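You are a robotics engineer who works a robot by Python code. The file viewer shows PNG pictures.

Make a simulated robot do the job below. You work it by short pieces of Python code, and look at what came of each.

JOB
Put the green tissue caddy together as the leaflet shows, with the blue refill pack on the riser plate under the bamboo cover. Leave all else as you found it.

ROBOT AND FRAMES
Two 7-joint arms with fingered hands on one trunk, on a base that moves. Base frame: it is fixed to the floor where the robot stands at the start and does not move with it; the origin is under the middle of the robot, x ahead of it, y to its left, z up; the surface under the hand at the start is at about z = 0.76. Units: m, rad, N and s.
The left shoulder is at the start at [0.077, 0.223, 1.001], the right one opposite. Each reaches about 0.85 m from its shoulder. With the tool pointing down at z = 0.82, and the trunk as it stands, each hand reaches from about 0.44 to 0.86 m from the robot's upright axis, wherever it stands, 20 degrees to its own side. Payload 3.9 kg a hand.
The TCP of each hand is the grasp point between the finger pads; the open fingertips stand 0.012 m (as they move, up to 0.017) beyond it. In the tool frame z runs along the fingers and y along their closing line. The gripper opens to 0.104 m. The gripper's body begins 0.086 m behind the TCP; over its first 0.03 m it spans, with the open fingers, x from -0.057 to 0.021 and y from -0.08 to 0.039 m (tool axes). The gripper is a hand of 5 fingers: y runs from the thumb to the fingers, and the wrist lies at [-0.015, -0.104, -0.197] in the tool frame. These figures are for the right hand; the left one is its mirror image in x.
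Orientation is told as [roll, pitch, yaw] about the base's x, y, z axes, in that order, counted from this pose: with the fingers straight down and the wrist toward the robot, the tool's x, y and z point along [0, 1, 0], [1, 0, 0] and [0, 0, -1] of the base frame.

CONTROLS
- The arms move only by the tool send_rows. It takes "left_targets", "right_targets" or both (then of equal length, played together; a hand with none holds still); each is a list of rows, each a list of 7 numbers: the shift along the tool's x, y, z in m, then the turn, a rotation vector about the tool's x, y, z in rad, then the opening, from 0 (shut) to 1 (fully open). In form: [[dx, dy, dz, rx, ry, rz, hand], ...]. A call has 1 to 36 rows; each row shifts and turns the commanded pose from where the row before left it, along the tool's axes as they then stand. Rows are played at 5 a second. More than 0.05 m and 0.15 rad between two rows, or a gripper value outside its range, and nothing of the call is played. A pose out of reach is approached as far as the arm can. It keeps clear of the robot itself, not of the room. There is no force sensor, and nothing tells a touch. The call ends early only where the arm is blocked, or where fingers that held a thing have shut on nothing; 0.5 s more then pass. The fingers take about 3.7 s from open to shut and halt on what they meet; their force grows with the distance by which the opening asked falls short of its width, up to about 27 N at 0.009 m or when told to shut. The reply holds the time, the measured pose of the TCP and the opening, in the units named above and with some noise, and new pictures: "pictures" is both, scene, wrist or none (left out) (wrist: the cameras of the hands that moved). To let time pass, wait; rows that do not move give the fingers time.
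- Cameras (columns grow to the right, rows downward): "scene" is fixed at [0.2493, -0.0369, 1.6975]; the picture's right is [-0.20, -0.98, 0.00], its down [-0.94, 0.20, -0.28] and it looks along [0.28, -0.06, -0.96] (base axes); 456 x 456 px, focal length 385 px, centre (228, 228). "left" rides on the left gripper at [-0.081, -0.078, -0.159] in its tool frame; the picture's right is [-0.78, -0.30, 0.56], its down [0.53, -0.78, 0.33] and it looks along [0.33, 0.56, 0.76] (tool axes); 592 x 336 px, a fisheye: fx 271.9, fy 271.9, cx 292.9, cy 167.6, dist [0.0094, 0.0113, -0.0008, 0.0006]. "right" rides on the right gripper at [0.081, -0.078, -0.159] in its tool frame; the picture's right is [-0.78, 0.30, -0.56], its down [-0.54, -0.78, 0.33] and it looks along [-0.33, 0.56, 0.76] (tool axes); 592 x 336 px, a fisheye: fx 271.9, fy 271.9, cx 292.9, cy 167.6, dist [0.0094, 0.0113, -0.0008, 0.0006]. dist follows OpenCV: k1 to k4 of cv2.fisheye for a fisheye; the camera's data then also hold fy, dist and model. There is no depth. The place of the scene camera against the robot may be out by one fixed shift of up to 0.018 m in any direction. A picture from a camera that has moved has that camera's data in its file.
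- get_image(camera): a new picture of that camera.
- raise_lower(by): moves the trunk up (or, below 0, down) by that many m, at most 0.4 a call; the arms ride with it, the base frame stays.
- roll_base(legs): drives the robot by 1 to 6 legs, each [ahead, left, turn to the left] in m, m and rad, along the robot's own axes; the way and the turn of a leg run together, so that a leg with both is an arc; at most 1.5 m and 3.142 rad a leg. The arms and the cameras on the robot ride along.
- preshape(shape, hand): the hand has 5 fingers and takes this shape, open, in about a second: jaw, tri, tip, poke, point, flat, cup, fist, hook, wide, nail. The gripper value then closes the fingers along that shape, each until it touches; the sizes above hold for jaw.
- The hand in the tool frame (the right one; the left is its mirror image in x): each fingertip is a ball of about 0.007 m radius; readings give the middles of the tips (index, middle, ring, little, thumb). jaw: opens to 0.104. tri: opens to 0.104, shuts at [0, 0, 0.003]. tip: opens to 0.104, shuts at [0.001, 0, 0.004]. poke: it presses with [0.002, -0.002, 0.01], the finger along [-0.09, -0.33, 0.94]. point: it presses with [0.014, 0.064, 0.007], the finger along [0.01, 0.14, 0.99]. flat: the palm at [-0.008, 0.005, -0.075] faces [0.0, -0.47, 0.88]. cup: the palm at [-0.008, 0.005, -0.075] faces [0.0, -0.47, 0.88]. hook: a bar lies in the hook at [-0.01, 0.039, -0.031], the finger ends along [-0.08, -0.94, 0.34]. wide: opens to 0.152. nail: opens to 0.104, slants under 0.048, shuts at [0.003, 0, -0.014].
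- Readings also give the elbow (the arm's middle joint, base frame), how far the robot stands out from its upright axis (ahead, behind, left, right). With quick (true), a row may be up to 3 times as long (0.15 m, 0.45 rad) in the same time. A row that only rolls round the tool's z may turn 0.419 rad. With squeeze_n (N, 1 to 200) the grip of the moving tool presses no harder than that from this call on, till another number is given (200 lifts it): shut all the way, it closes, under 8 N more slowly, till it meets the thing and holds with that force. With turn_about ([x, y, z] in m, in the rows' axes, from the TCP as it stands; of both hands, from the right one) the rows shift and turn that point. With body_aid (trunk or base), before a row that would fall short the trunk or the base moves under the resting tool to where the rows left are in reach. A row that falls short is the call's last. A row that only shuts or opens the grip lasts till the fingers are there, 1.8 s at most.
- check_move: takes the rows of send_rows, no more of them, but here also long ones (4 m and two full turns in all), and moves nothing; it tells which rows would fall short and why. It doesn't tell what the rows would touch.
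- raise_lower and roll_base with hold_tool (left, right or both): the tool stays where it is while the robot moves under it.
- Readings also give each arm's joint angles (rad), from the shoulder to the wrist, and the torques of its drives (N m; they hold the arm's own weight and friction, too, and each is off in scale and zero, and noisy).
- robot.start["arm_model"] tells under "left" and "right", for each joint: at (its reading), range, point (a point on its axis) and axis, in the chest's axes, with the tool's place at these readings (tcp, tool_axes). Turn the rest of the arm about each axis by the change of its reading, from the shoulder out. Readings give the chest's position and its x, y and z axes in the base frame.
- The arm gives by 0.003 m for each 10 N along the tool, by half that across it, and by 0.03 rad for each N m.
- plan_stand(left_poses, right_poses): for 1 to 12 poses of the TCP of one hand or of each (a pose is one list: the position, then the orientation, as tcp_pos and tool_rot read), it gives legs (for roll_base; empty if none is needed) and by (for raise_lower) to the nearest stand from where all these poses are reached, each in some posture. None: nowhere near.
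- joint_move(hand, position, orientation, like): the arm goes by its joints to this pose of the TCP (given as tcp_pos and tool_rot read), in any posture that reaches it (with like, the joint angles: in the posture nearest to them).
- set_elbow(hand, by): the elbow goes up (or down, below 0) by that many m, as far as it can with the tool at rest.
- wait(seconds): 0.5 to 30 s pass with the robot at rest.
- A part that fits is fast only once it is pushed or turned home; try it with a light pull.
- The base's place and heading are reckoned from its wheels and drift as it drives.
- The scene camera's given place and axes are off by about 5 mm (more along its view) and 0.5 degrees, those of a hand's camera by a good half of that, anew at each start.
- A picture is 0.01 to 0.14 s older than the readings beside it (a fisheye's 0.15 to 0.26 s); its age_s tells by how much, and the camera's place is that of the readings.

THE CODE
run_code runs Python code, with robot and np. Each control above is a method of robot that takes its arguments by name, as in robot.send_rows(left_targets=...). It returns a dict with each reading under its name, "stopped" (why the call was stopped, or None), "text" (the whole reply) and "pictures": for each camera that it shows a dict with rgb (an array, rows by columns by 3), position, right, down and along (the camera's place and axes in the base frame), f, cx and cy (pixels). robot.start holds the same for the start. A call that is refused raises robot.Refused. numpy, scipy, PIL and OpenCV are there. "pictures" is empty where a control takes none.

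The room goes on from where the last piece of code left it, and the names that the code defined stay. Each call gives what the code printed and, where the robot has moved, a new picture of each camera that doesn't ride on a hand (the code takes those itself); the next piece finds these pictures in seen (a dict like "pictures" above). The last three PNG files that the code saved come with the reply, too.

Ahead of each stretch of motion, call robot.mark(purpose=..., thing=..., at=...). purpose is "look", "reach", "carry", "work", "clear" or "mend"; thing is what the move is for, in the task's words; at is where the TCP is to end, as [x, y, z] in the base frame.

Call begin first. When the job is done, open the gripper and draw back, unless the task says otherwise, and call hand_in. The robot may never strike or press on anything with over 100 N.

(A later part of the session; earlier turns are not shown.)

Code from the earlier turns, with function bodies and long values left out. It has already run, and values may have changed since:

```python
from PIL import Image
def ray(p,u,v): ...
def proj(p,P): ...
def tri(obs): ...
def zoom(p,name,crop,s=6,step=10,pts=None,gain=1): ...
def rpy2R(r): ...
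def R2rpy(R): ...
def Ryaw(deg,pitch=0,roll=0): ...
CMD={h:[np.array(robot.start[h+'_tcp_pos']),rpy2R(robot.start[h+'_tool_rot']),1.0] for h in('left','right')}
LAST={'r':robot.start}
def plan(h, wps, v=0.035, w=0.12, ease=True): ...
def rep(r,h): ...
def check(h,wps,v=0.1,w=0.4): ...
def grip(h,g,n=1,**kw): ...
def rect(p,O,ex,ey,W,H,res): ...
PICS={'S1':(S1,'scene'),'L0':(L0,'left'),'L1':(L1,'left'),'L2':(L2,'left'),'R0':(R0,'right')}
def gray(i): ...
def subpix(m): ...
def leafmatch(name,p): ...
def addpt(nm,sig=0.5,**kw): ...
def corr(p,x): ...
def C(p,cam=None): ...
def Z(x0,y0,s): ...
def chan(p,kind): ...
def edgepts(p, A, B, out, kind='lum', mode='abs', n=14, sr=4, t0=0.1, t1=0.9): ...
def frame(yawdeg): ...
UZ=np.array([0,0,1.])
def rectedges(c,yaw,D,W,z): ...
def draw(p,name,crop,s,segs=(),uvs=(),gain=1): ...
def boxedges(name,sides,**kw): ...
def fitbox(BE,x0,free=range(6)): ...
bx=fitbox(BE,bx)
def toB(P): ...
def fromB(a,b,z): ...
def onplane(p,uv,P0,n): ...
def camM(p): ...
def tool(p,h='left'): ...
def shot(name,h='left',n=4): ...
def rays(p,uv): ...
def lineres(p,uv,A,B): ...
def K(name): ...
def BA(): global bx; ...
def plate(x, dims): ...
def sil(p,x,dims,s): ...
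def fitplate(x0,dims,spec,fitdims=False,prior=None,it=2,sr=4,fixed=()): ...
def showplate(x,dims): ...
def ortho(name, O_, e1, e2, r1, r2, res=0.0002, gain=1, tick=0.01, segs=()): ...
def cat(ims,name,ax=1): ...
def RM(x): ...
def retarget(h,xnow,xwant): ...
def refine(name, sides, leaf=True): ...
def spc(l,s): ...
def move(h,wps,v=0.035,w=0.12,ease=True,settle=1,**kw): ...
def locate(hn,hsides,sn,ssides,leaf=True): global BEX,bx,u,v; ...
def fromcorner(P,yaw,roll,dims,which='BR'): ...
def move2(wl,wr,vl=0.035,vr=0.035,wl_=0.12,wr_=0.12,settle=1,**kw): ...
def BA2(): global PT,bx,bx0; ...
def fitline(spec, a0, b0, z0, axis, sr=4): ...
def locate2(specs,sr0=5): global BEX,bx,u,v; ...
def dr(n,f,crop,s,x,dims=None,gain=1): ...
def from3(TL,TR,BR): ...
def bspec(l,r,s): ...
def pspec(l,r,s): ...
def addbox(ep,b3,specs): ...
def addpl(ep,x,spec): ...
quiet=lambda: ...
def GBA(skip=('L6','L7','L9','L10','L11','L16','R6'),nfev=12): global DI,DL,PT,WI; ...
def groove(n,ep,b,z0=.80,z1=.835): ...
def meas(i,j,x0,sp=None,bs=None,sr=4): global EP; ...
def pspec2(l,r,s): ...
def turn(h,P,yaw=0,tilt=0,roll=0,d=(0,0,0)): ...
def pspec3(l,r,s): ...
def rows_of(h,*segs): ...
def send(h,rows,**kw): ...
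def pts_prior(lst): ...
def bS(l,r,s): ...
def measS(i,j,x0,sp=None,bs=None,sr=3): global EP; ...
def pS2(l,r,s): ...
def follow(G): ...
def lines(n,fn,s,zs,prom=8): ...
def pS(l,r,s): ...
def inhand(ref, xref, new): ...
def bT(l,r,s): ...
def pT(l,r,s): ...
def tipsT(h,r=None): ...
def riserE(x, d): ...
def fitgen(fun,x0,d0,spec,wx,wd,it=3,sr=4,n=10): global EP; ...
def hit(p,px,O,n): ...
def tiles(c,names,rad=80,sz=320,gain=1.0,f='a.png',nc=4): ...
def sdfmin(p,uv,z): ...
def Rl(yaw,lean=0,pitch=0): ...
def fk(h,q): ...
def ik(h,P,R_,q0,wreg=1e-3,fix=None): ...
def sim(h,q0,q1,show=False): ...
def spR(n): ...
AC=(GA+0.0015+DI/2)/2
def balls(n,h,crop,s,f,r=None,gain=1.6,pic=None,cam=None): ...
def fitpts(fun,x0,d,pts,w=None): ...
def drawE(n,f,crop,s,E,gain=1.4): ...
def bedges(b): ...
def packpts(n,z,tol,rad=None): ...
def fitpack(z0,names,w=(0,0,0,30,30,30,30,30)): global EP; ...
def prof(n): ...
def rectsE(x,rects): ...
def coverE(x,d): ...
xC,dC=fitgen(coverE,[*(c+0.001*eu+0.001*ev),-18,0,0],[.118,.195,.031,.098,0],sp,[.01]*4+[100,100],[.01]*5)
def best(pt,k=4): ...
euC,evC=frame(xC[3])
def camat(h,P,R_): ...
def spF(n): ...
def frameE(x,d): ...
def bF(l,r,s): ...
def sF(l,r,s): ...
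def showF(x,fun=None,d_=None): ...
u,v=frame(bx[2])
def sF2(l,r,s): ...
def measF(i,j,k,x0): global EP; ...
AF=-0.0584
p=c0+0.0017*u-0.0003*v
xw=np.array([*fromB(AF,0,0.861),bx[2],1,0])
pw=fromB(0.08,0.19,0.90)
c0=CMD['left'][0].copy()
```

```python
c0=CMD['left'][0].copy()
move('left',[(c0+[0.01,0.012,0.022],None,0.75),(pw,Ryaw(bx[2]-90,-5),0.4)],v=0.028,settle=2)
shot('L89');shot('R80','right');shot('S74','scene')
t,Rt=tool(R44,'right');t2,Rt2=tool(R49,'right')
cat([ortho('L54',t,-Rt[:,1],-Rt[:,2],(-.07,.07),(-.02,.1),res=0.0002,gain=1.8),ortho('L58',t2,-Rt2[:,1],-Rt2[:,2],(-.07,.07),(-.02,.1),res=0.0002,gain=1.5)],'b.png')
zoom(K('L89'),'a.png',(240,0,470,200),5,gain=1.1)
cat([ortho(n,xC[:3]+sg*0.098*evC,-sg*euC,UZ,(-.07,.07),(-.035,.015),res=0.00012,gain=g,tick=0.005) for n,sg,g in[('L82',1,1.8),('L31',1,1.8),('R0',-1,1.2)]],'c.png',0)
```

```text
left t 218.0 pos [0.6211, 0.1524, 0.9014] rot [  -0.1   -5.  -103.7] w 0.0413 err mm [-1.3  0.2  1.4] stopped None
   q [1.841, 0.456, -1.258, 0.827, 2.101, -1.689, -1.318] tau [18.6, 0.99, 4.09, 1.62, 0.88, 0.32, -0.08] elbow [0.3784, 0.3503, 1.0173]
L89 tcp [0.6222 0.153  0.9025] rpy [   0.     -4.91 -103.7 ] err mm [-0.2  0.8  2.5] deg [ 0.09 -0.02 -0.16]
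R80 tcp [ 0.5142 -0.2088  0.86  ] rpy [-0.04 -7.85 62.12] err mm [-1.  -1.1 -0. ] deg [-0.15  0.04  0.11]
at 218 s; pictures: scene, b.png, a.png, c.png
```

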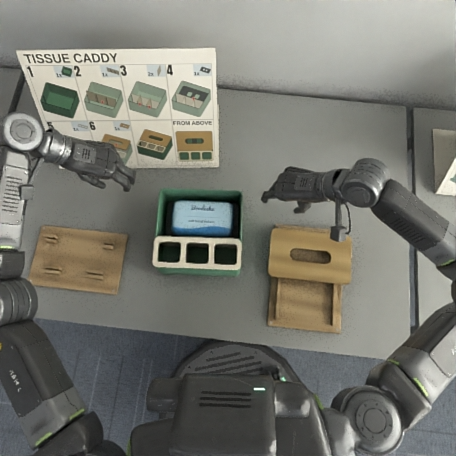

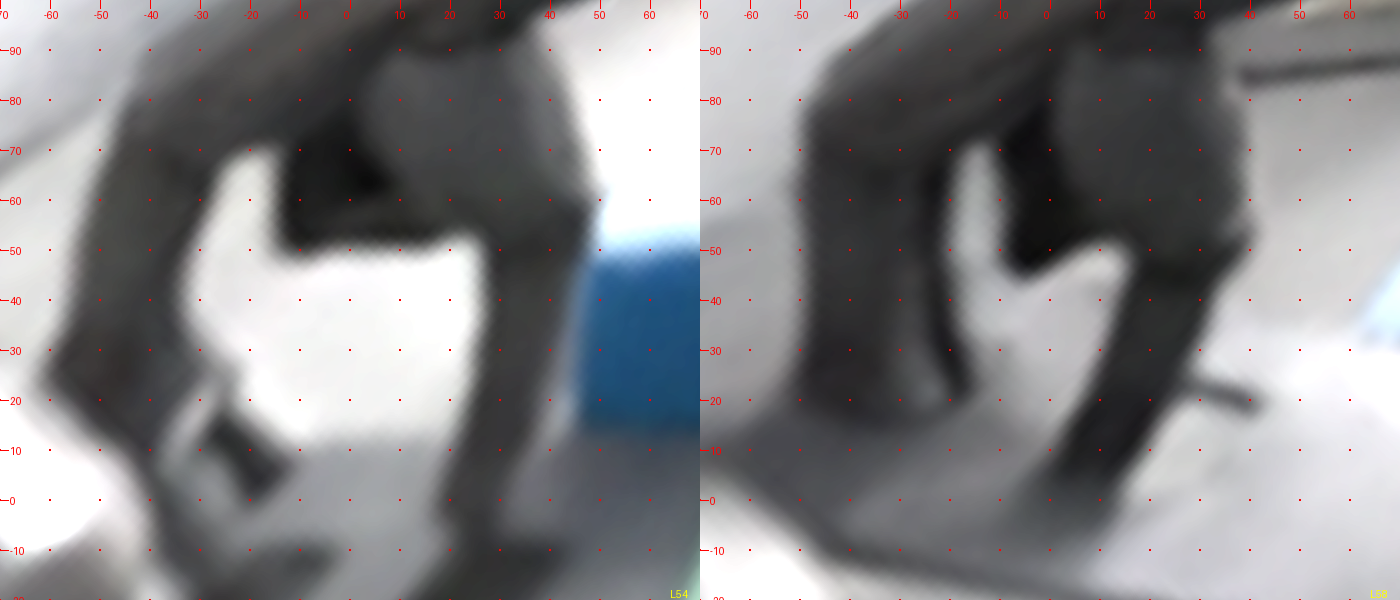

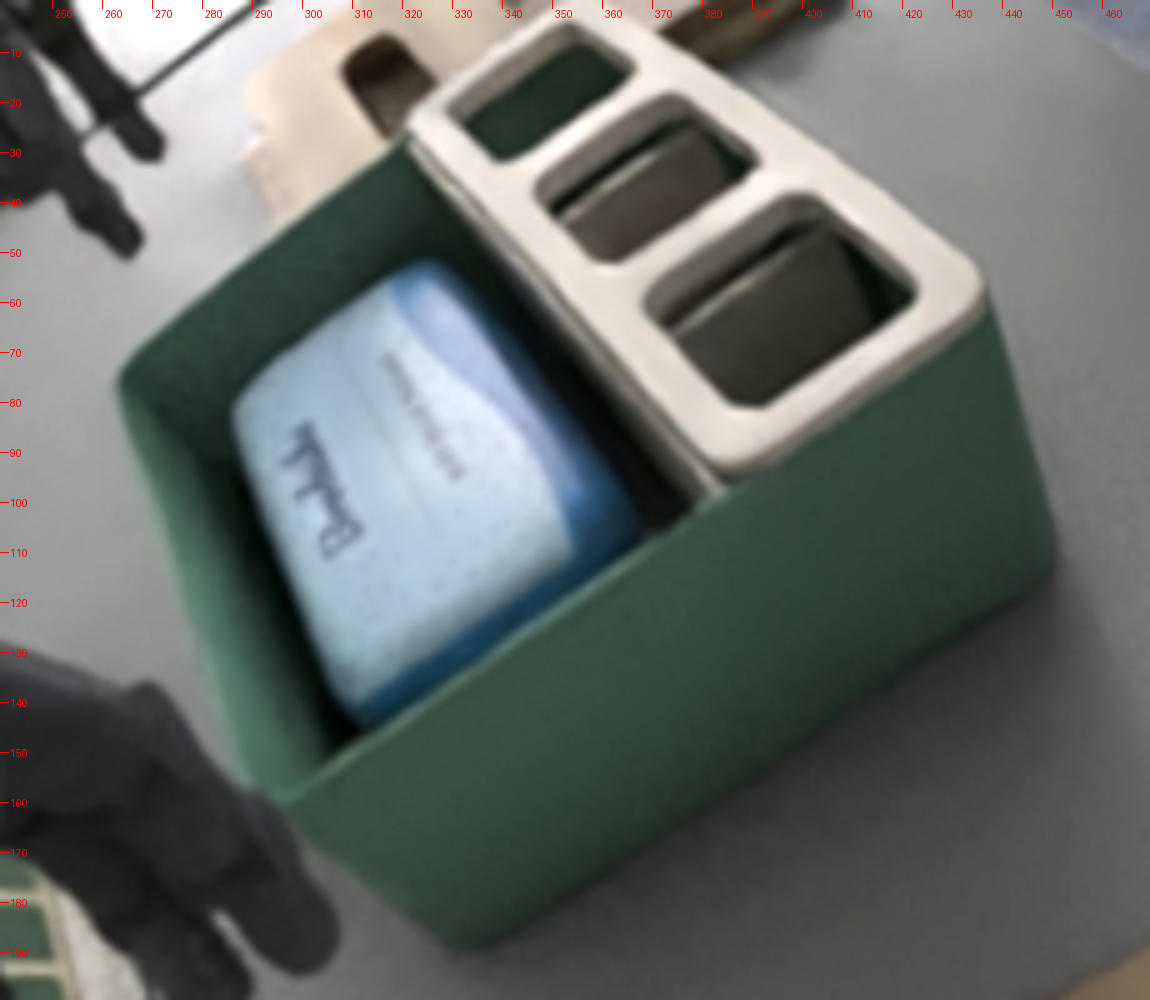

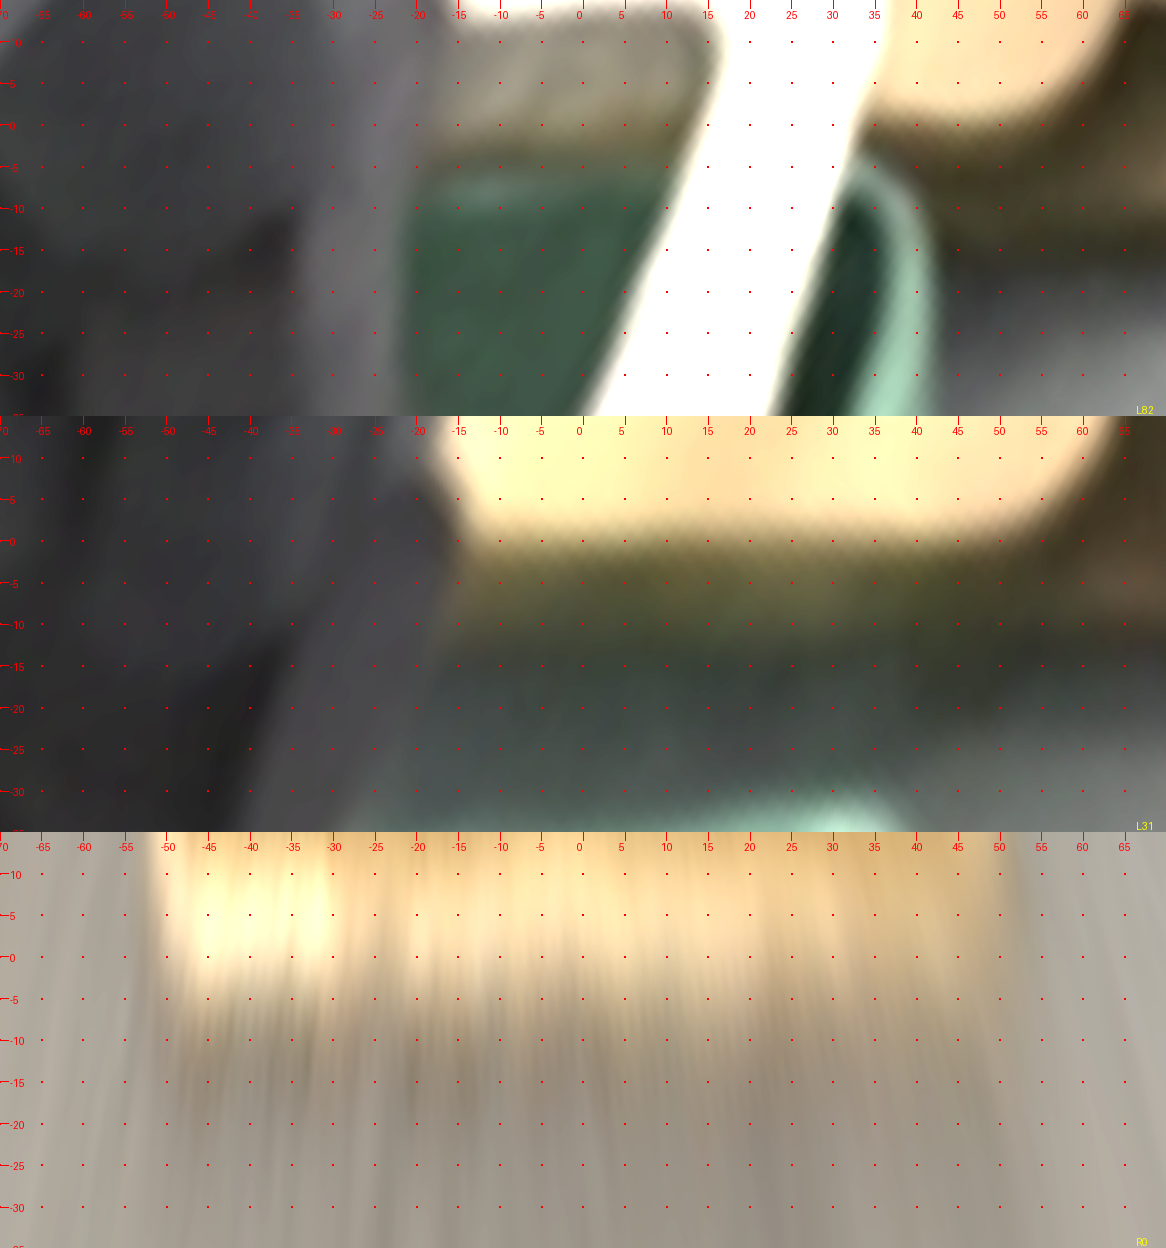

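```python
cat([ortho(n,xC[:3]+sg*0.0494*evC,sg*euC,UZ,(-.025,.025),(-.025,.015),res=0.0001,gain=g,tick=0.005) for n,sg,g in[('R0',1,1.3),('L14',-1,1.8),('L82',-1,1.8)]],'c.png',1)
gC=np.array([*xC[:2],0.7835])+0.0375*euC;RC=Ryaw(xC[3],-3)
robot.mark(purpose='reach',thing='bamboo cover',at=[float(x) for x in gC])
r=robot.preshape(shape='tri',hand='right');LAST['r']=r;CMD['right'][2]=1.0;rep(r,'right')
wps=[(gC+[0.025,0.012,0.055],Ryaw(-3,-4),0.54),(gC+0.03*UZ,RC,0.54)]
check('right',wps+[(gC,None,None)])
move('right',wps,v=0.025,w=0.12,settle=2)
shot('R81','right');shot('L90');shot('S75','scene');print(LAST['r']['right_fingertips']);EP=[]
drawE('R81','a.png',(100,60,450,336),3.5,coverE(xC,dC),gain=1.2)
cat([ortho(n,xC[:3],-evC,euC,(-.11,.11),(-.07,.09),res=0.0003,gain=1.2,tick=0.01) for n in ['R81','S74']],'b.png')
```

```text
right t 218.9 pos [0.5134, -0.2071, 0.86] rot [ 0.  -7.9 62.1] w 0.0952 err mm [-1.8  0.6  0. ] stopped None
   q [1.676, 1.145, -1.269, 1.885, 1.861, -1.025, -0.408] tau [11.87, 0.1, 7.26, -0.16, 0.29, 0.88, -0.02] elbow [0.2293, -0.5118, 0.9869]
every row is in reach
right fingertips at the last pose, as now bent (base frame): [[0.492, -0.284, 0.784], [0.486, -0.3, 0.783], [0.417, -0.294, 0.839], [0.413, -0.304, 0.845], [0.378, -0.256, 0.779]]
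right t 222.4 pos [0.4324, -0.2735, 0.8146] rot [ -0.1  -3.  -17.5] w 0.0568 err mm [-1.6 -0.   1.1] stopped None
   q [1.658, 1.26, -1.381, 2.485, 0.88, -1.593, 1.496] tau [7.94, 1.23, 5.6, 0.56, -0.83, 0.1, -0.04] elbow [0.1945, -0.5287, 0.9867]
R81 tcp [ 0.4336 -0.2746  0.8132] rpy [ -0.11  -3.04 -17.75] err mm [-0.4 -1.1 -0.3] deg [-0.11 -0.    0.21]
L90 tcp [0.6222 0.1527 0.9025] rpy [   0.01   -4.9  -103.69] err mm [-0.2  0.5  2.5] deg [ 0.09 -0.03 -0.15]
[[0.0093, 0.035, 0.0043], [-0.0091, 0.035, 0.0039], [-0.0244, -0.007, -0.0558], [-0.0363, -0.0081, -0.0617], [-0.0004, -0.0362, 0.0033]]
at 222 s; pictures: scene, c.png, a.png, b.png
```

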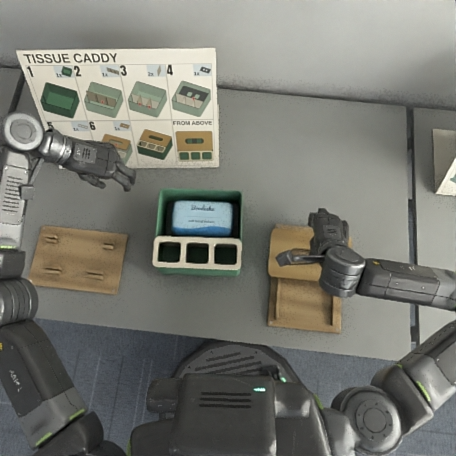

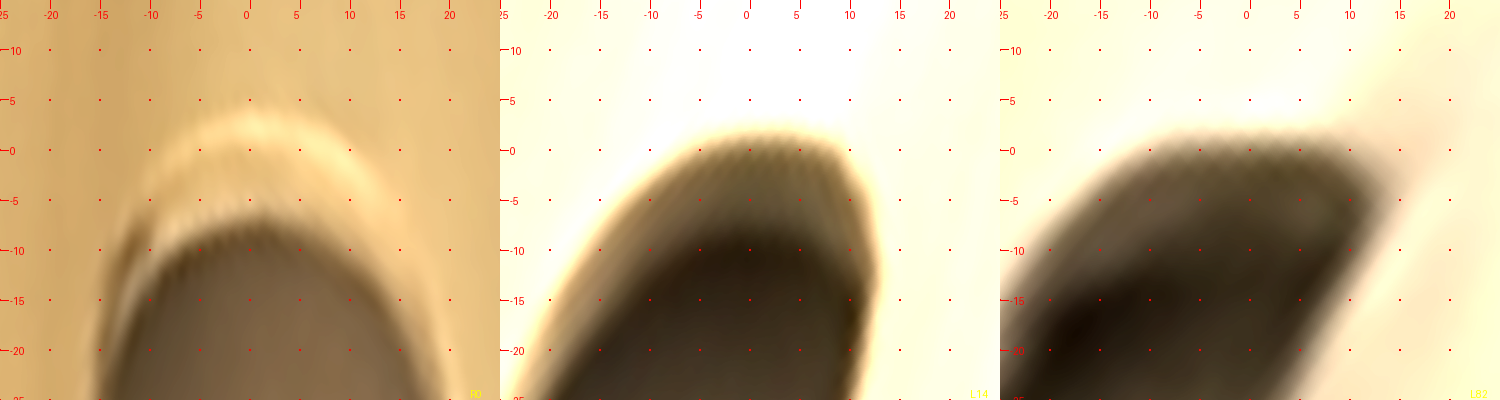

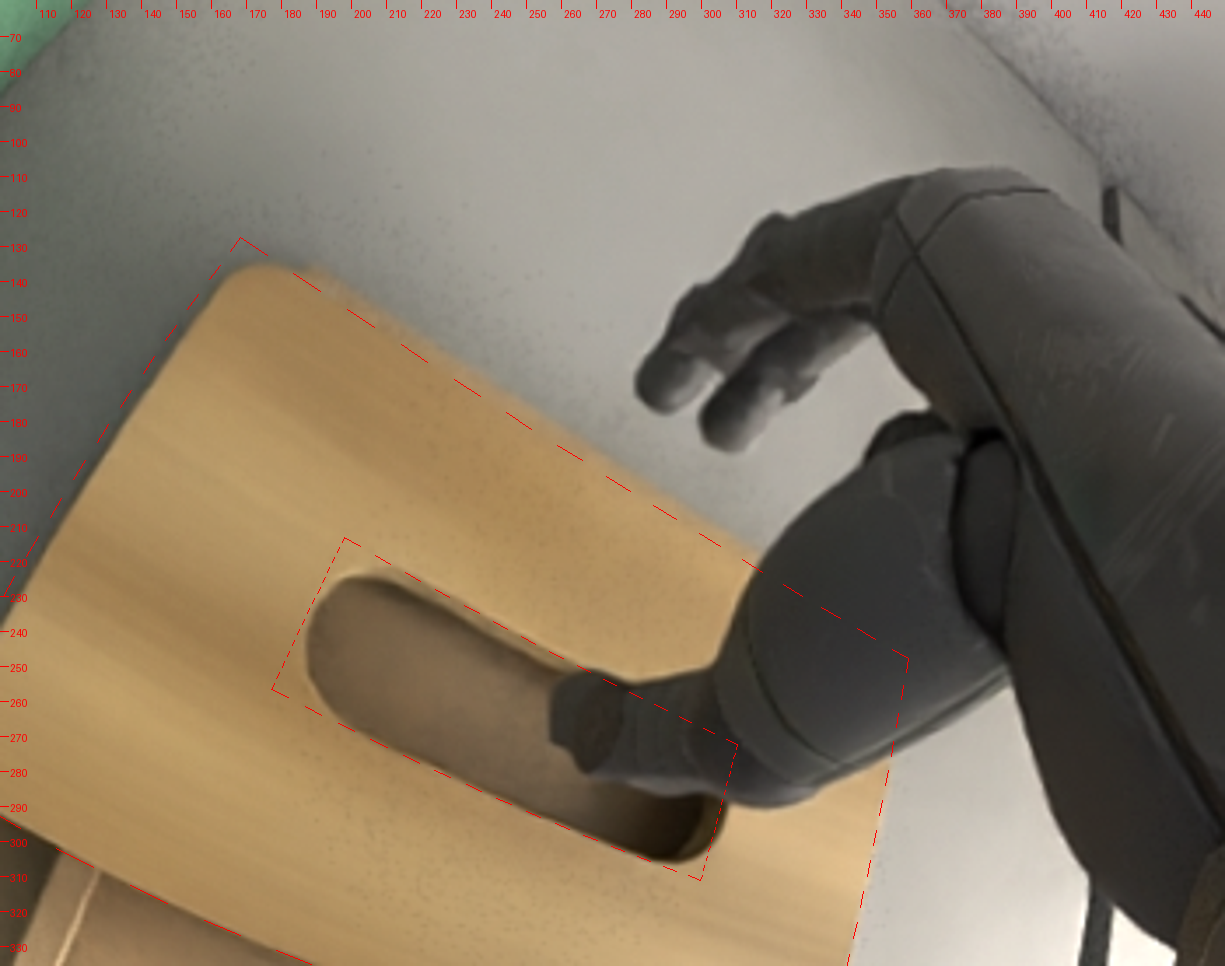

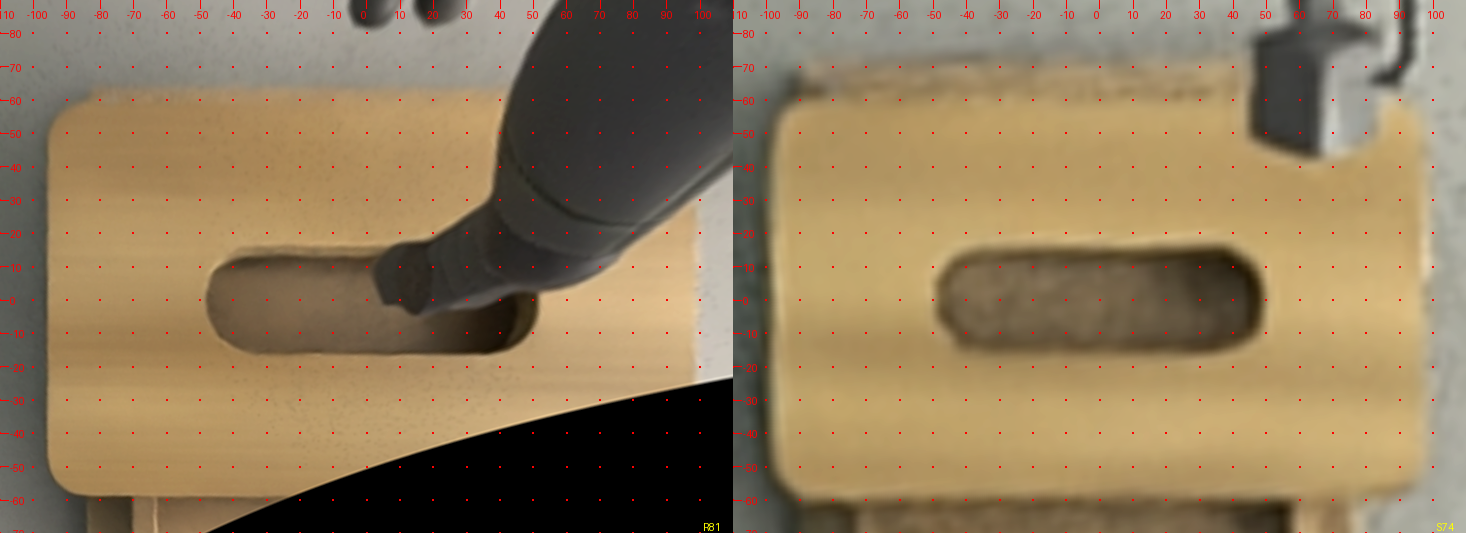

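```python
p=gC-0.0008*evC+0.0005*euC;p[2]=0.784
move('right',[(p+0.016*UZ,None,None),(p,None,None)],v=0.01,settle=0)
shot('R82','right')
grip('right',0.0,1,squeeze_n=10)
shot('R83','right');shot('L91')
cat([balls(n,'right',(130,80,400,336),3,'a.png',gain=1.2) for n in ['R82','R83']],'a.png')
```

```text
right t 223.6 pos [0.4343, -0.2741, 0.7842] rot [ -0.1  -3.  -17.5] w 0.0568 err mm [0.1 0.3 0.2] stopped None
   q [1.578, 1.262, -1.426, 2.48, 0.768, -1.546, 1.525] tau [7.61, 2.19, 5.21, 0.78, -0.93, 0.19, 0.0] elbow [0.1951, -0.5306, 0.9782]
R82 tcp [ 0.4341 -0.2742  0.7839] rpy [ -0.03  -3.01 -17.67] err mm [-0.1  0.2 -0.1] deg [-0.04 -0.    0.29]
right t 225.4 pos [0.4343, -0.2741, 0.7841] rot [ -0.1  -3.  -17.5] w 0.0304 err mm [0.1 0.3 0.1] stopped None
   q [1.576, 1.262, -1.426, 2.48, 0.768, -1.546, 1.527] tau [8.7, 0.73, 5.55, 0.82, -0.89, 0.05, -0.08] elbow [0.1951, -0.5306, 0.9782]
   tips [[0.0076, 0.0199, 0.0028], [-0.0085, 0.0157, 0.0021], [-0.0242, -0.007, -0.0617], [-0.0358, -0.007, -0.0679], [-0.0003, -0.0203, 0.0022]]
R83 tcp [ 0.4341 -0.2742  0.7838] rpy [ -0.01  -2.99 -17.71] err mm [-0.1  0.2 -0.2] deg [-0.    0.01  0.25]
L91 tcp [0.6223 0.1527 0.9024] rpy [   0.     -4.9  -103.68] err mm [-0.1  0.5  2.4] deg [ 0.09 -0.03 -0.14]
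at 225 s; pictures: scene, a.png
```

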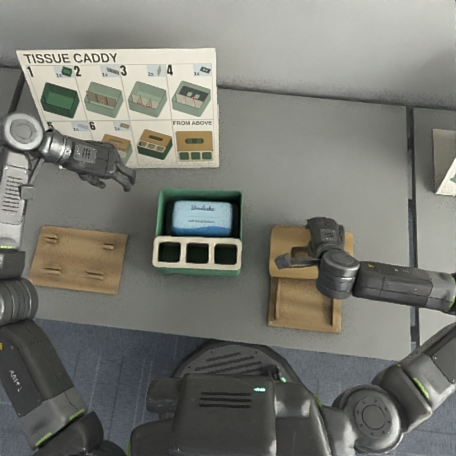

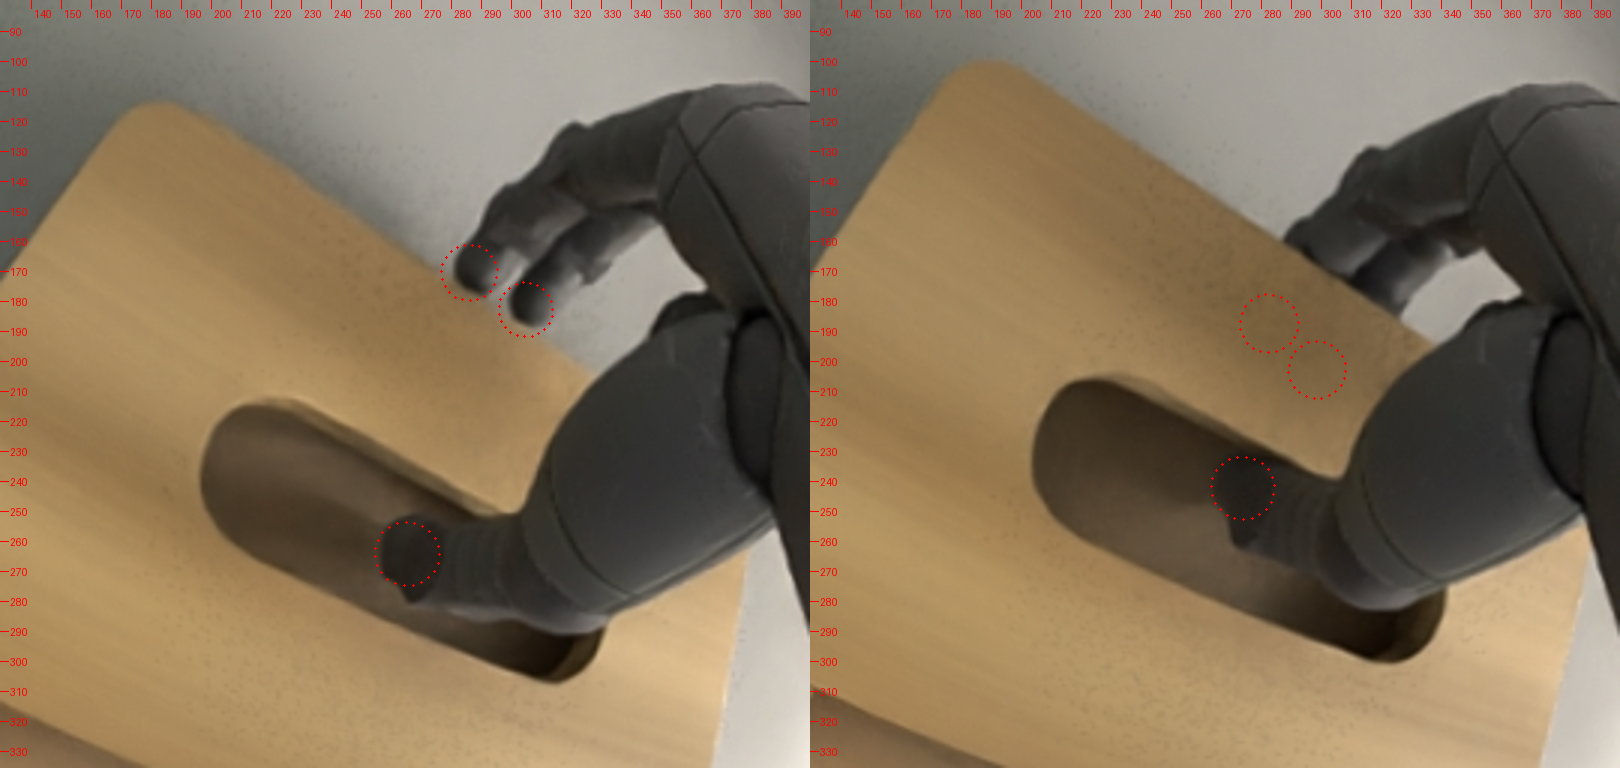

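```python
dC=np.array([0.1175,0.1954,0.0322,0.0988,0.0,0.010])
def coverE(x,d): return rectsE(x,[('',[0,0],d[0],d[1],0),('s',[d[4],0],d[2],d[3],0),('sB',[d[4],0],d[2],d[3],-d[5]),('B',[0,0],d[0],d[1],-0.006)])
def sC(n): return [(n,'far',.1,.33,'rb','fall'),(n,'left',.12,.88,'rb','fall'),(n,'right',.35,.75,'rb','fall'),(n,'near',.68,.9,'lum','fall'),(n,'s_near',.2,.8,'lum','rise'),(n,'s_left',.45,.55,'lum','rise')]
for n,x0 in[('R82',xC),('R83',xC+[0.003,-0.001,0.004,0,-4,0])]:
    t,Rt=tool(PICS[n][0],'right');x,_=fitgen(coverE,x0,dC,sC(n),[.01]*6,[100]*6,sr=5);print(n,Rt.T@(x[:3]-t),Rt.T@((coverE(x,dC)['far'][0]+coverE(x,dC)['far'][1])/2-t))
E=coverE(x,dC);drawE('R83','a.png',(70,60,420,336),3.5,{k:E[k] for k in E if 'B' not in k},gain=1.2)
balls('L91','right',(250,0,340,70),10,'b.png',pic=R83,gain=1.0)
```

```text
pose [  0.3985  -0.2615   0.7905 -17.8265  -3.2382   0.0247] dims [0.1175 0.1954 0.0322 0.0988 0.     0.01  ] sd [0.0001 0.0001 0.0002 0.1271 0.3631 0.1487 0.     0.     0.     0.     0.     0.    ]
[('R82', 'far', 10, -0.2), ('R82', 'left', 10, 0.63), ('R82', 'right', 8, 0.03), ('R82', 'near', 8, -0.38), ('R82', 's_near', 10, 0.11), ('R82', 's_left', 10, -0.49)]
R82 [ 0.00133205 -0.03737392 -0.00857513] [ 0.00116683  0.02137539 -0.00880778]
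pose [  0.4019  -0.2633   0.798  -16.4951  -7.5024  -0.1583] dims [0.1175 0.1954 0.0322 0.0988 0.     0.01  ] sd [0.0001 0.0001 0.0002 0.1216 0.3442 0.1213 0.     0.     0.     0.     0.     0.    ]
[('R83', 'far', 10, -0.26), ('R83', 'left', 10, 0.44), ('R83', 'right', 9, 0.01), ('R83', 'near', 9, -0.27), ('R83', 's_near', 10, 0.09), ('R83', 's_left', 10, -0.42)]
R83 [ 0.00060327 -0.03319111 -0.0159619 ] [ 0.00183998  0.0253637  -0.0205844 ]
at 225 s; pictures: a.png, b.png
```

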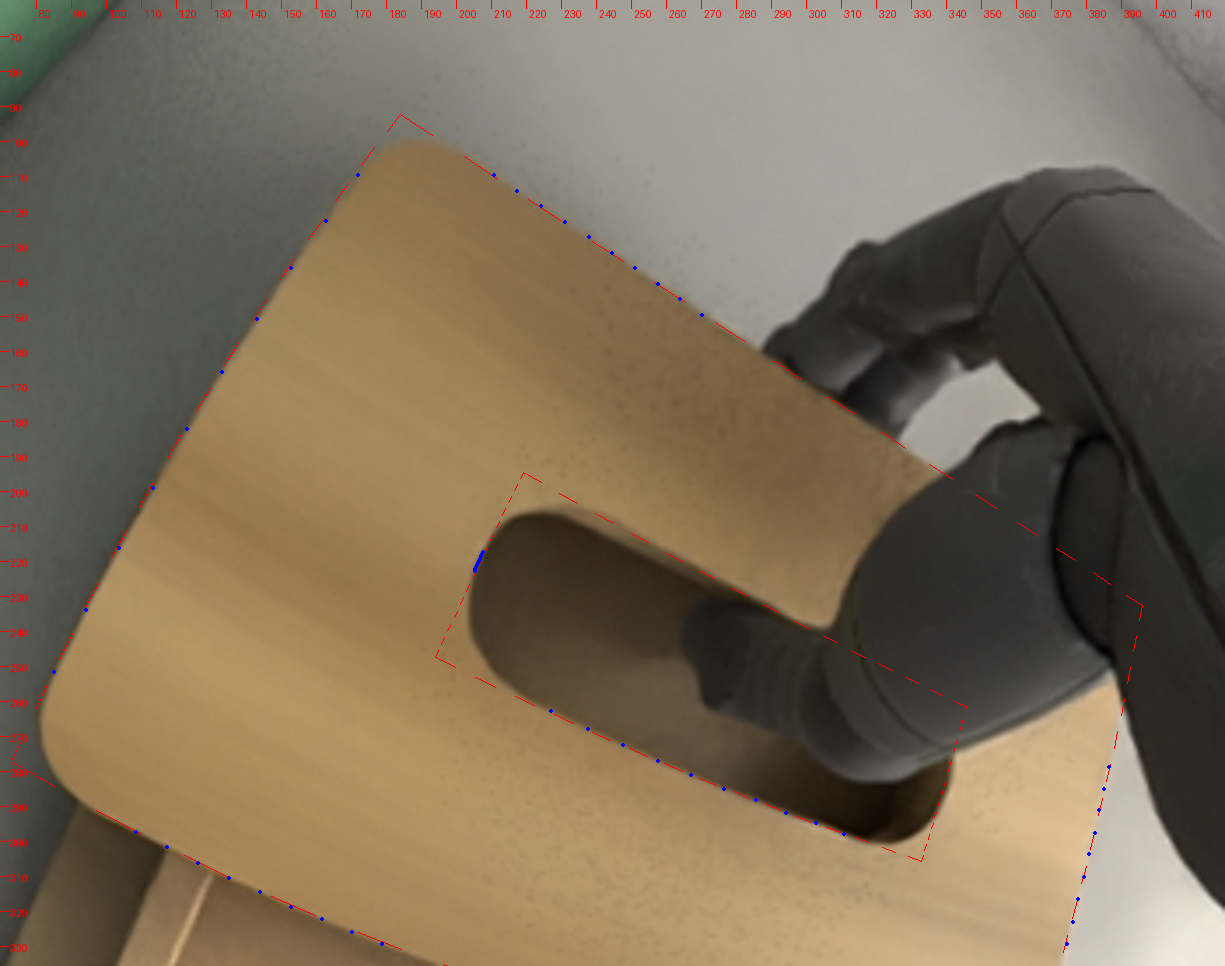

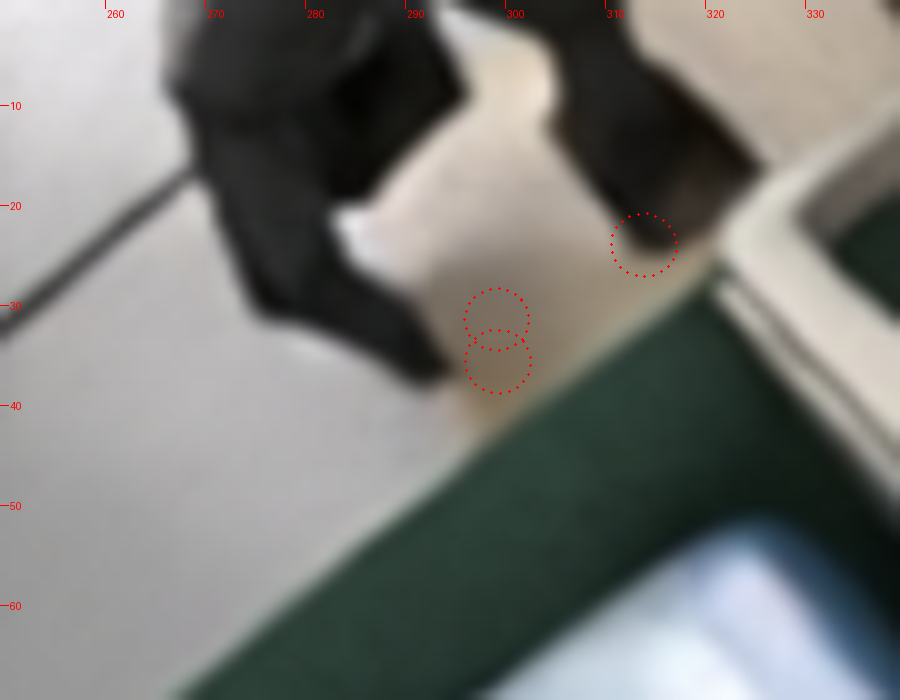

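```python
p=CMD['right'][0]+0.0035*UZ+0.002*euC;RC=Ryaw(-17.6,-6.4)
robot.mark(purpose='mend',thing='bamboo cover',at=[float(x) for x in p])
grip('right',0.5,1)
move('right',[(p,RC,None)],v=0.004,w=0.05,settle=0)
shot('R84','right')
grip('right',0.0,1,squeeze_n=9)
shot('R85','right');shot('L92')
cat([balls(n,'right',(130,80,400,336),3,'a.png',gain=1.2) for n in ['R84','R85']],'a.png')
for n in['R84','R85']:
    t,Rt=tool(PICS[n][0],'right');x,_=fitgen(coverE,xC+[0.002,0,0,0.5,-1,0],dC,sC(n),[.01]*6,[100]*6,sr=5);print(n,Rt.T@(x[:3]-t),Rt.T@((coverE(x,dC)['far'][0]+coverE(x,dC)['far'][1])/2-t))
```

```text
right t 226.9 pos [0.4343, -0.2742, 0.7843] rot [ -0.1  -3.  -17.5] w 0.0524 err mm [0.1 0.2 0.3] stopped None
   q [1.578, 1.262, -1.426, 2.48, 0.768, -1.546, 1.525] tau [8.29, 1.39, 5.53, 0.65, -0.84, 0.11, -0.03] elbow [0.1951, -0.5306, 0.9782]
   tips [[0.0101, 0.0328, 0.0028], [-0.0094, 0.0339, 0.0042], [-0.0247, -0.0072, -0.0562], [-0.0361, -0.0095, -0.0626], [0.0003, -0.0346, 0.0028]]
right t 227.8 pos [0.436, -0.276, 0.7892] rot [ -0.1  -6.5 -17.5] w 0.0524 err mm [-0.1 -1.   1.7] stopped None
   q [1.564, 1.265, -1.433, 2.51, 0.688, -1.555, 1.55] tau [7.7, 0.94, 5.16, 0.59, -0.94, 0.0, 0.0] elbow [0.1889, -0.5282, 0.9747]
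R84 tcp [ 0.4358 -0.2749  0.7862] rpy [ -0.15  -6.44 -17.67] err mm [-0.4  0.1 -1.3] deg [-0.16  0.01 -0.09]
right t 229.4 pos [0.436, -0.2761, 0.7891] rot [ -0.2  -6.6 -17.5] w 0.0397 err mm [-0.1 -1.1  1.6] stopped None
   q [1.564, 1.265, -1.433, 2.508, 0.689, -1.555, 1.548] tau [8.28, 2.23, 5.52, 0.91, -0.88, 0.2, -0.07] elbow [0.1934, -0.5277, 0.9764]
   tips [[0.0074, 0.0261, 0.0034], [-0.0094, 0.0256, 0.0043], [-0.0233, -0.0075, -0.0611], [-0.0357, -0.0068, -0.0668], [0.0004, -0.0277, 0.0024]]
R85 tcp [ 0.4358 -0.2749  0.7861] rpy [ -0.18  -6.36 -17.66] err mm [-0.4  0.1 -1.4] deg [-0.16  0.09 -0.08]
L92 tcp [0.6223 0.1527 0.9024] rpy [   0.     -4.9  -103.68] err mm [-0.1  0.5  2.4] deg [ 0.09 -0.02 -0.14]
pose [  0.3995  -0.2642   0.7918 -16.3818  -1.5279  -0.1604] dims [0.1175 0.1954 0.0322 0.0988 0.     0.01  ] sd [0.0002 0.0002 0.0004 0.2142 0.6248 0.2133 0.     0.     0.     0.     0.     0.    ]
[('R84', 'far', 10, -0.05), ('R84', 'left', 3, 1.67), ('R84', 'right', 8, 0.06), ('R84', 'near', 6, -0.22), ('R84', 's_near', 10, -0.0), ('R84', 's_left', 10, -0.21)]
R84 [-0.00083569 -0.03694756 -0.00978273] [ 0.00050283  0.02157195 -0.00475901]
pose [  0.4003  -0.2641   0.7906 -16.1336  -1.5682  -0.3693] dims [0.1175 0.1954 0.0322 0.0988 0.     0.01  ] sd [0.0001 0.0001 0.0002 0.1136 0.3159 0.1382 0.     0.     0.     0.     0.     0.    ]
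[('R85', 'far', 10, -0.1), ('R85', 'left', 10, 0.31), ('R85', 'right', 9, 0.08), ('R85', 'near', 6, -0.39), ('R85', 's_near', 10, 0.08), ('R85', 's_left', 10, -0.34)]
R85 [-0.00052661 -0.03635372 -0.00857055] [ 0.00105263  0.02217024 -0.00367001]
at 229 s; pictures: scene, a.png
```

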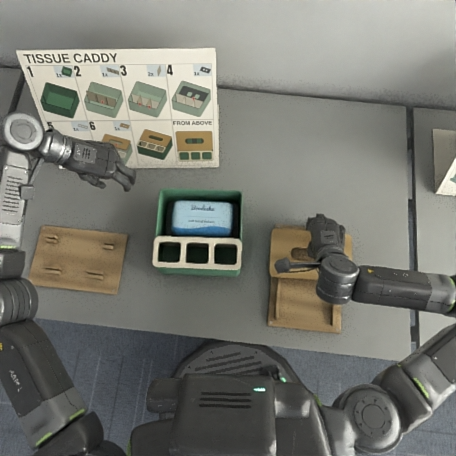

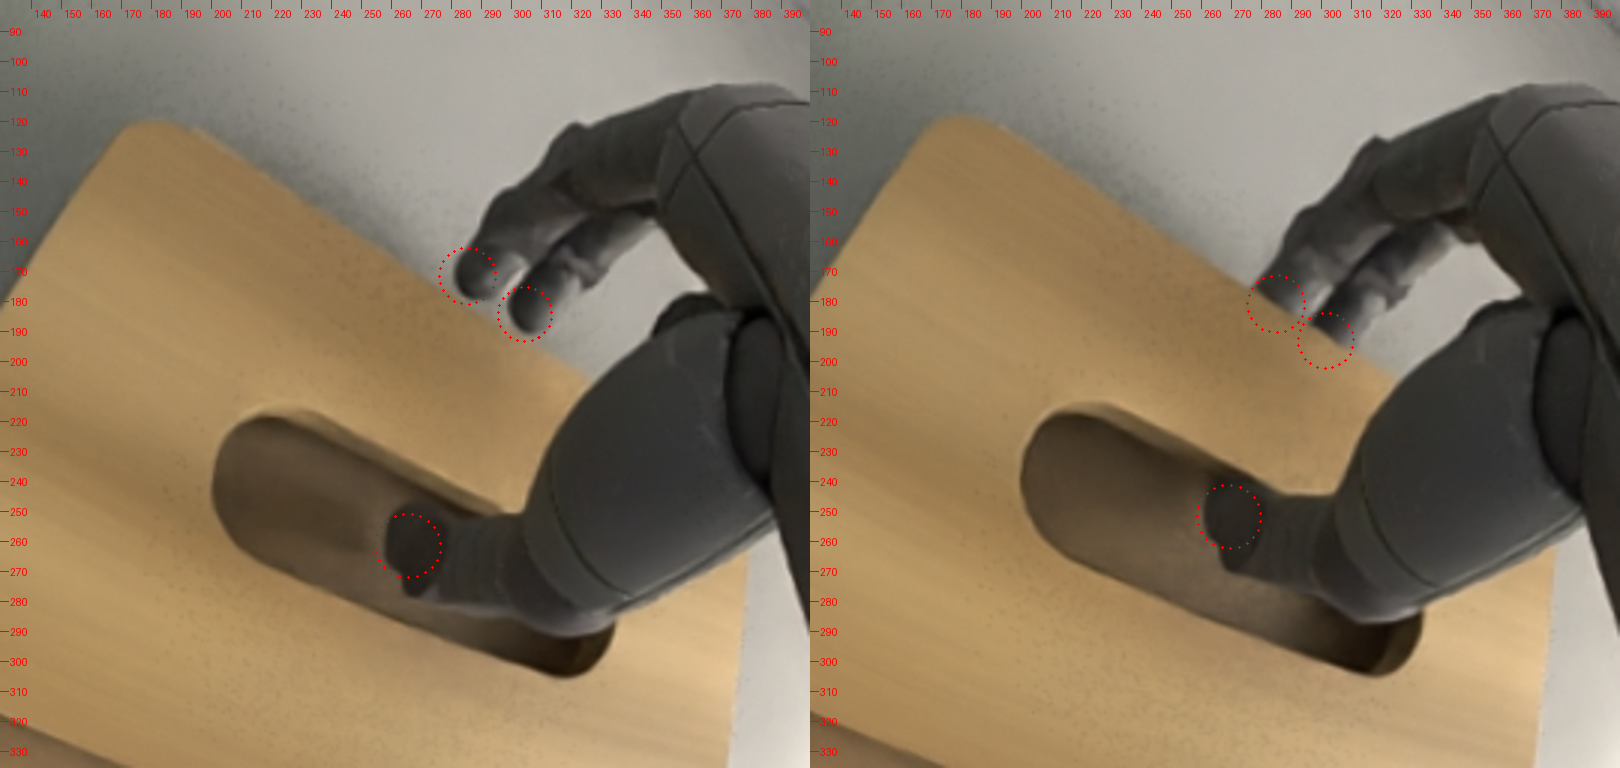

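```python
robot.mark(purpose='carry',thing='bamboo cover',at=[float(x) for x in fromB(AC+0.037,0,0.857)])
c0=CMD['right'][0].copy()
move('right',[(c0+0.008*UZ+0.002*euC,None,None),(c0+0.02*UZ+0.01*euC,None,None)],v=0.007,settle=1)
shot('R86','right');shot('L93');print(LAST['r']['right_fingertips'])
cat([balls(n,'right',(130,80,400,336),3,'a.png',gain=1.2) for n in ['R85','R86']],'a.png')
t,Rt=tool(R86,'right');x86c,_=fitgen(coverE,[*(t+Rt@[-0.0005,-0.0364,-0.008]),-16.2,-2.5,0],dC,sC('R86'),[.01]*6,[100]*6,sr=5);x=x86c
print(Rt.T@(x[:3]-t),Rt.T@((coverE(x,dC)['far'][0]+coverE(x,dC)['far'][1])/2-t))
zoom(K('L93'),'b.png',(250,0,340,70),10)
```

```text
right t 231.0 pos [0.4455, -0.2781, 0.8075] rot [  0.   -6.6 -17.7] w 0.0381 err mm [-0.1 -0.   0. ] stopped None
   q [1.609, 1.262, -1.386, 2.482, 0.766, -1.569, 1.503] tau [9.39, 0.76, 5.98, 0.22, -0.92, 0.12, -0.06] elbow [0.1913, -0.527, 0.9824]
R86 tcp [ 0.4458 -0.2785  0.8082] rpy [ -0.12  -6.55 -17.53] err mm [ 0.2 -0.4  0.7] deg [-0.16 -0.11  0.05]
L93 tcp [0.6223 0.1527 0.9024] rpy [   0.     -4.9  -103.68] err mm [-0.1  0.5  2.4] deg [ 0.1  -0.02 -0.14]
[[0.0074, 0.0261, 0.0034], [-0.0094, 0.0256, 0.0043], [-0.0249, -0.003, -0.0655], [-0.0371, -0.0056, -0.0707], [0.0004, -0.0277, 0.0024]]
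pose [  0.4098  -0.2675   0.8103 -16.1777  -4.0111   0.8655] dims [0.1175 0.1954 0.0322 0.0988 0.     0.01  ] sd [0.0001 0.0001 0.0002 0.1149 0.3382 0.1395 0.     0.     0.     0.     0.     0.    ]
[('R86', 'far', 10, -0.2), ('R86', 'left', 10, 0.36), ('R86', 'right', 9, -0.16), ('R86', 'near', 6, -0.38), ('R86', 's_near', 10, 0.06), ('R86', 's_left', 10, -0.31)]
[-0.00035397 -0.03713805 -0.00644179] [ 0.00103866  0.02153795 -0.00384383]
at 231 s; pictures: scene, a.png, b.png
```

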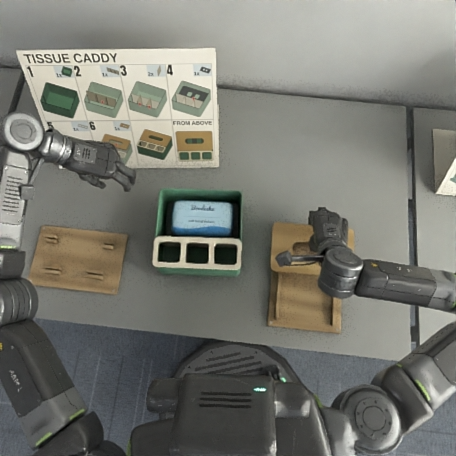

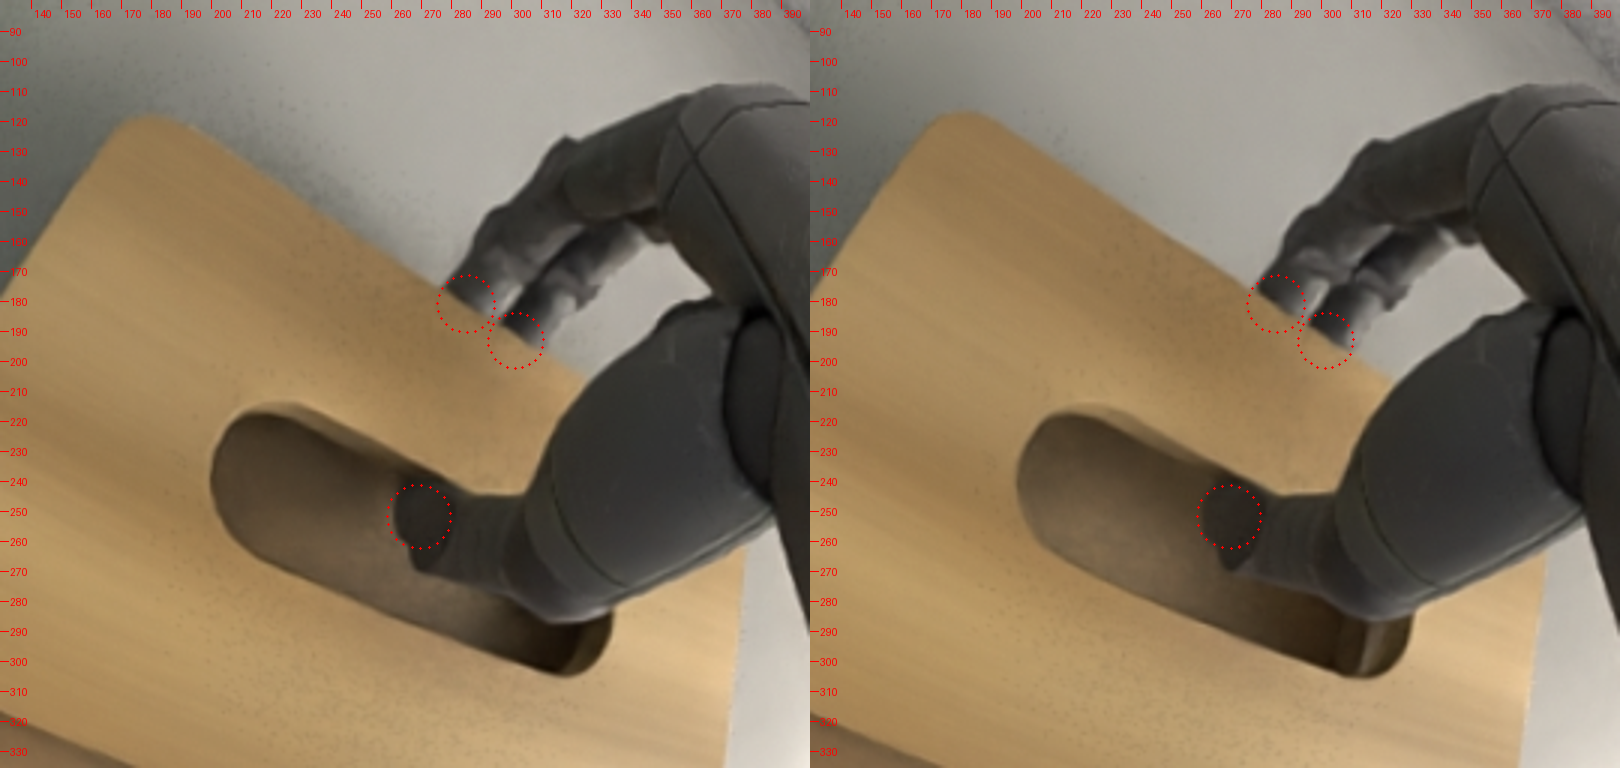

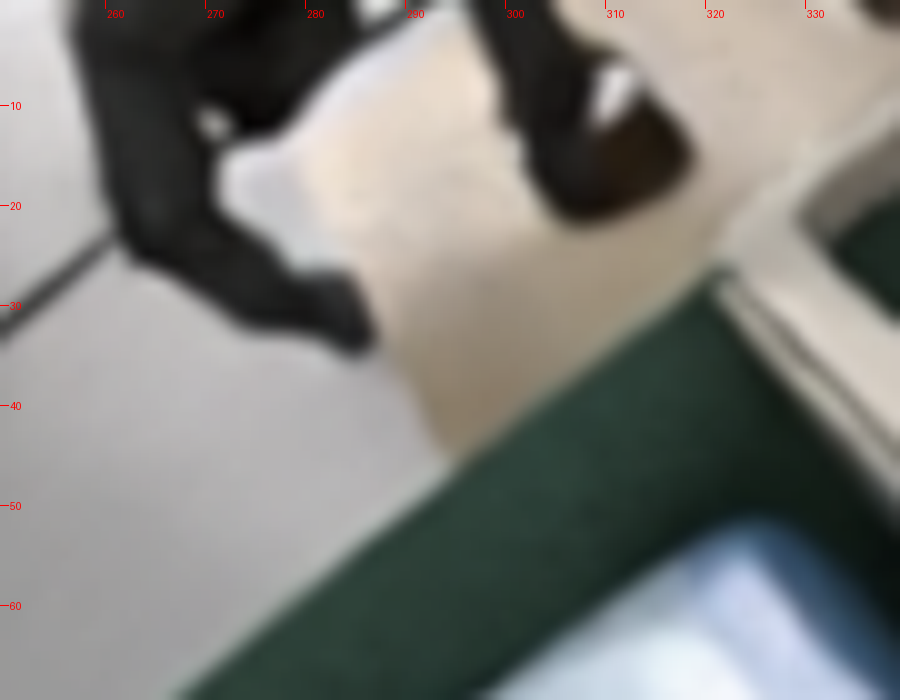

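```python
xn=x86c.copy();xn[4]+=1.2;xn[5]=1.0;xn[2]+=0.001
p1,R1_=retarget('right',xn,np.array([*fromB(-0.008,-0.255,0.848),-15.5,-1.5,0.5]))
p2,R2_=retarget('right',xn,np.array([*fromB(0.008,-0.225,0.880),-14.5,0,0]))
move('right',[(p1,R1_,None),(p2,R2_,None)],v=0.016,settle=0)
shot('R87','right');shot('L94');print(LAST['r']['right_fingertips'])
cat([balls(n,'right',(130,80,400,336),3,'a.png',gain=1.2) for n in ['R86','R87']],'a.png')
zoom(K('L94'),'b.png',(210,0,340,90),9,gain=1.3)
```

```text
right t 233.1 pos [0.4921, -0.2432, 0.875] rot [ -0.8  -3.9 -15.9] w 0.0379 err mm [1.1 0.8 0.6] stopped None
   q [1.803, 1.044, -1.312, 2.272, 1.012, -1.696, 1.398] tau [11.24, -0.96, 6.03, -1.06, -1.03, 0.21, 0.03] elbow [0.2592, -0.4958, 1.0046]
R87 tcp [ 0.4917 -0.2437  0.8739] rpy [ -0.87  -3.79 -15.91] err mm [ 0.6  0.3 -0.5] deg [ 0.15 -0.22 -0.05]
L94 tcp [0.6223 0.1527 0.9025] rpy [   0.01   -4.91 -103.69] err mm [-0.1  0.6  2.5] deg [ 0.09 -0.03 -0.14]
[[0.0074, 0.0261, 0.0034], [-0.0094, 0.0256, 0.0043], [-0.0249, -0.003, -0.0655], [-0.0371, -0.0056, -0.0707], [0.0004, -0.0277, 0.0024]]
at 233 s; pictures: scene, a.png, b.png
```

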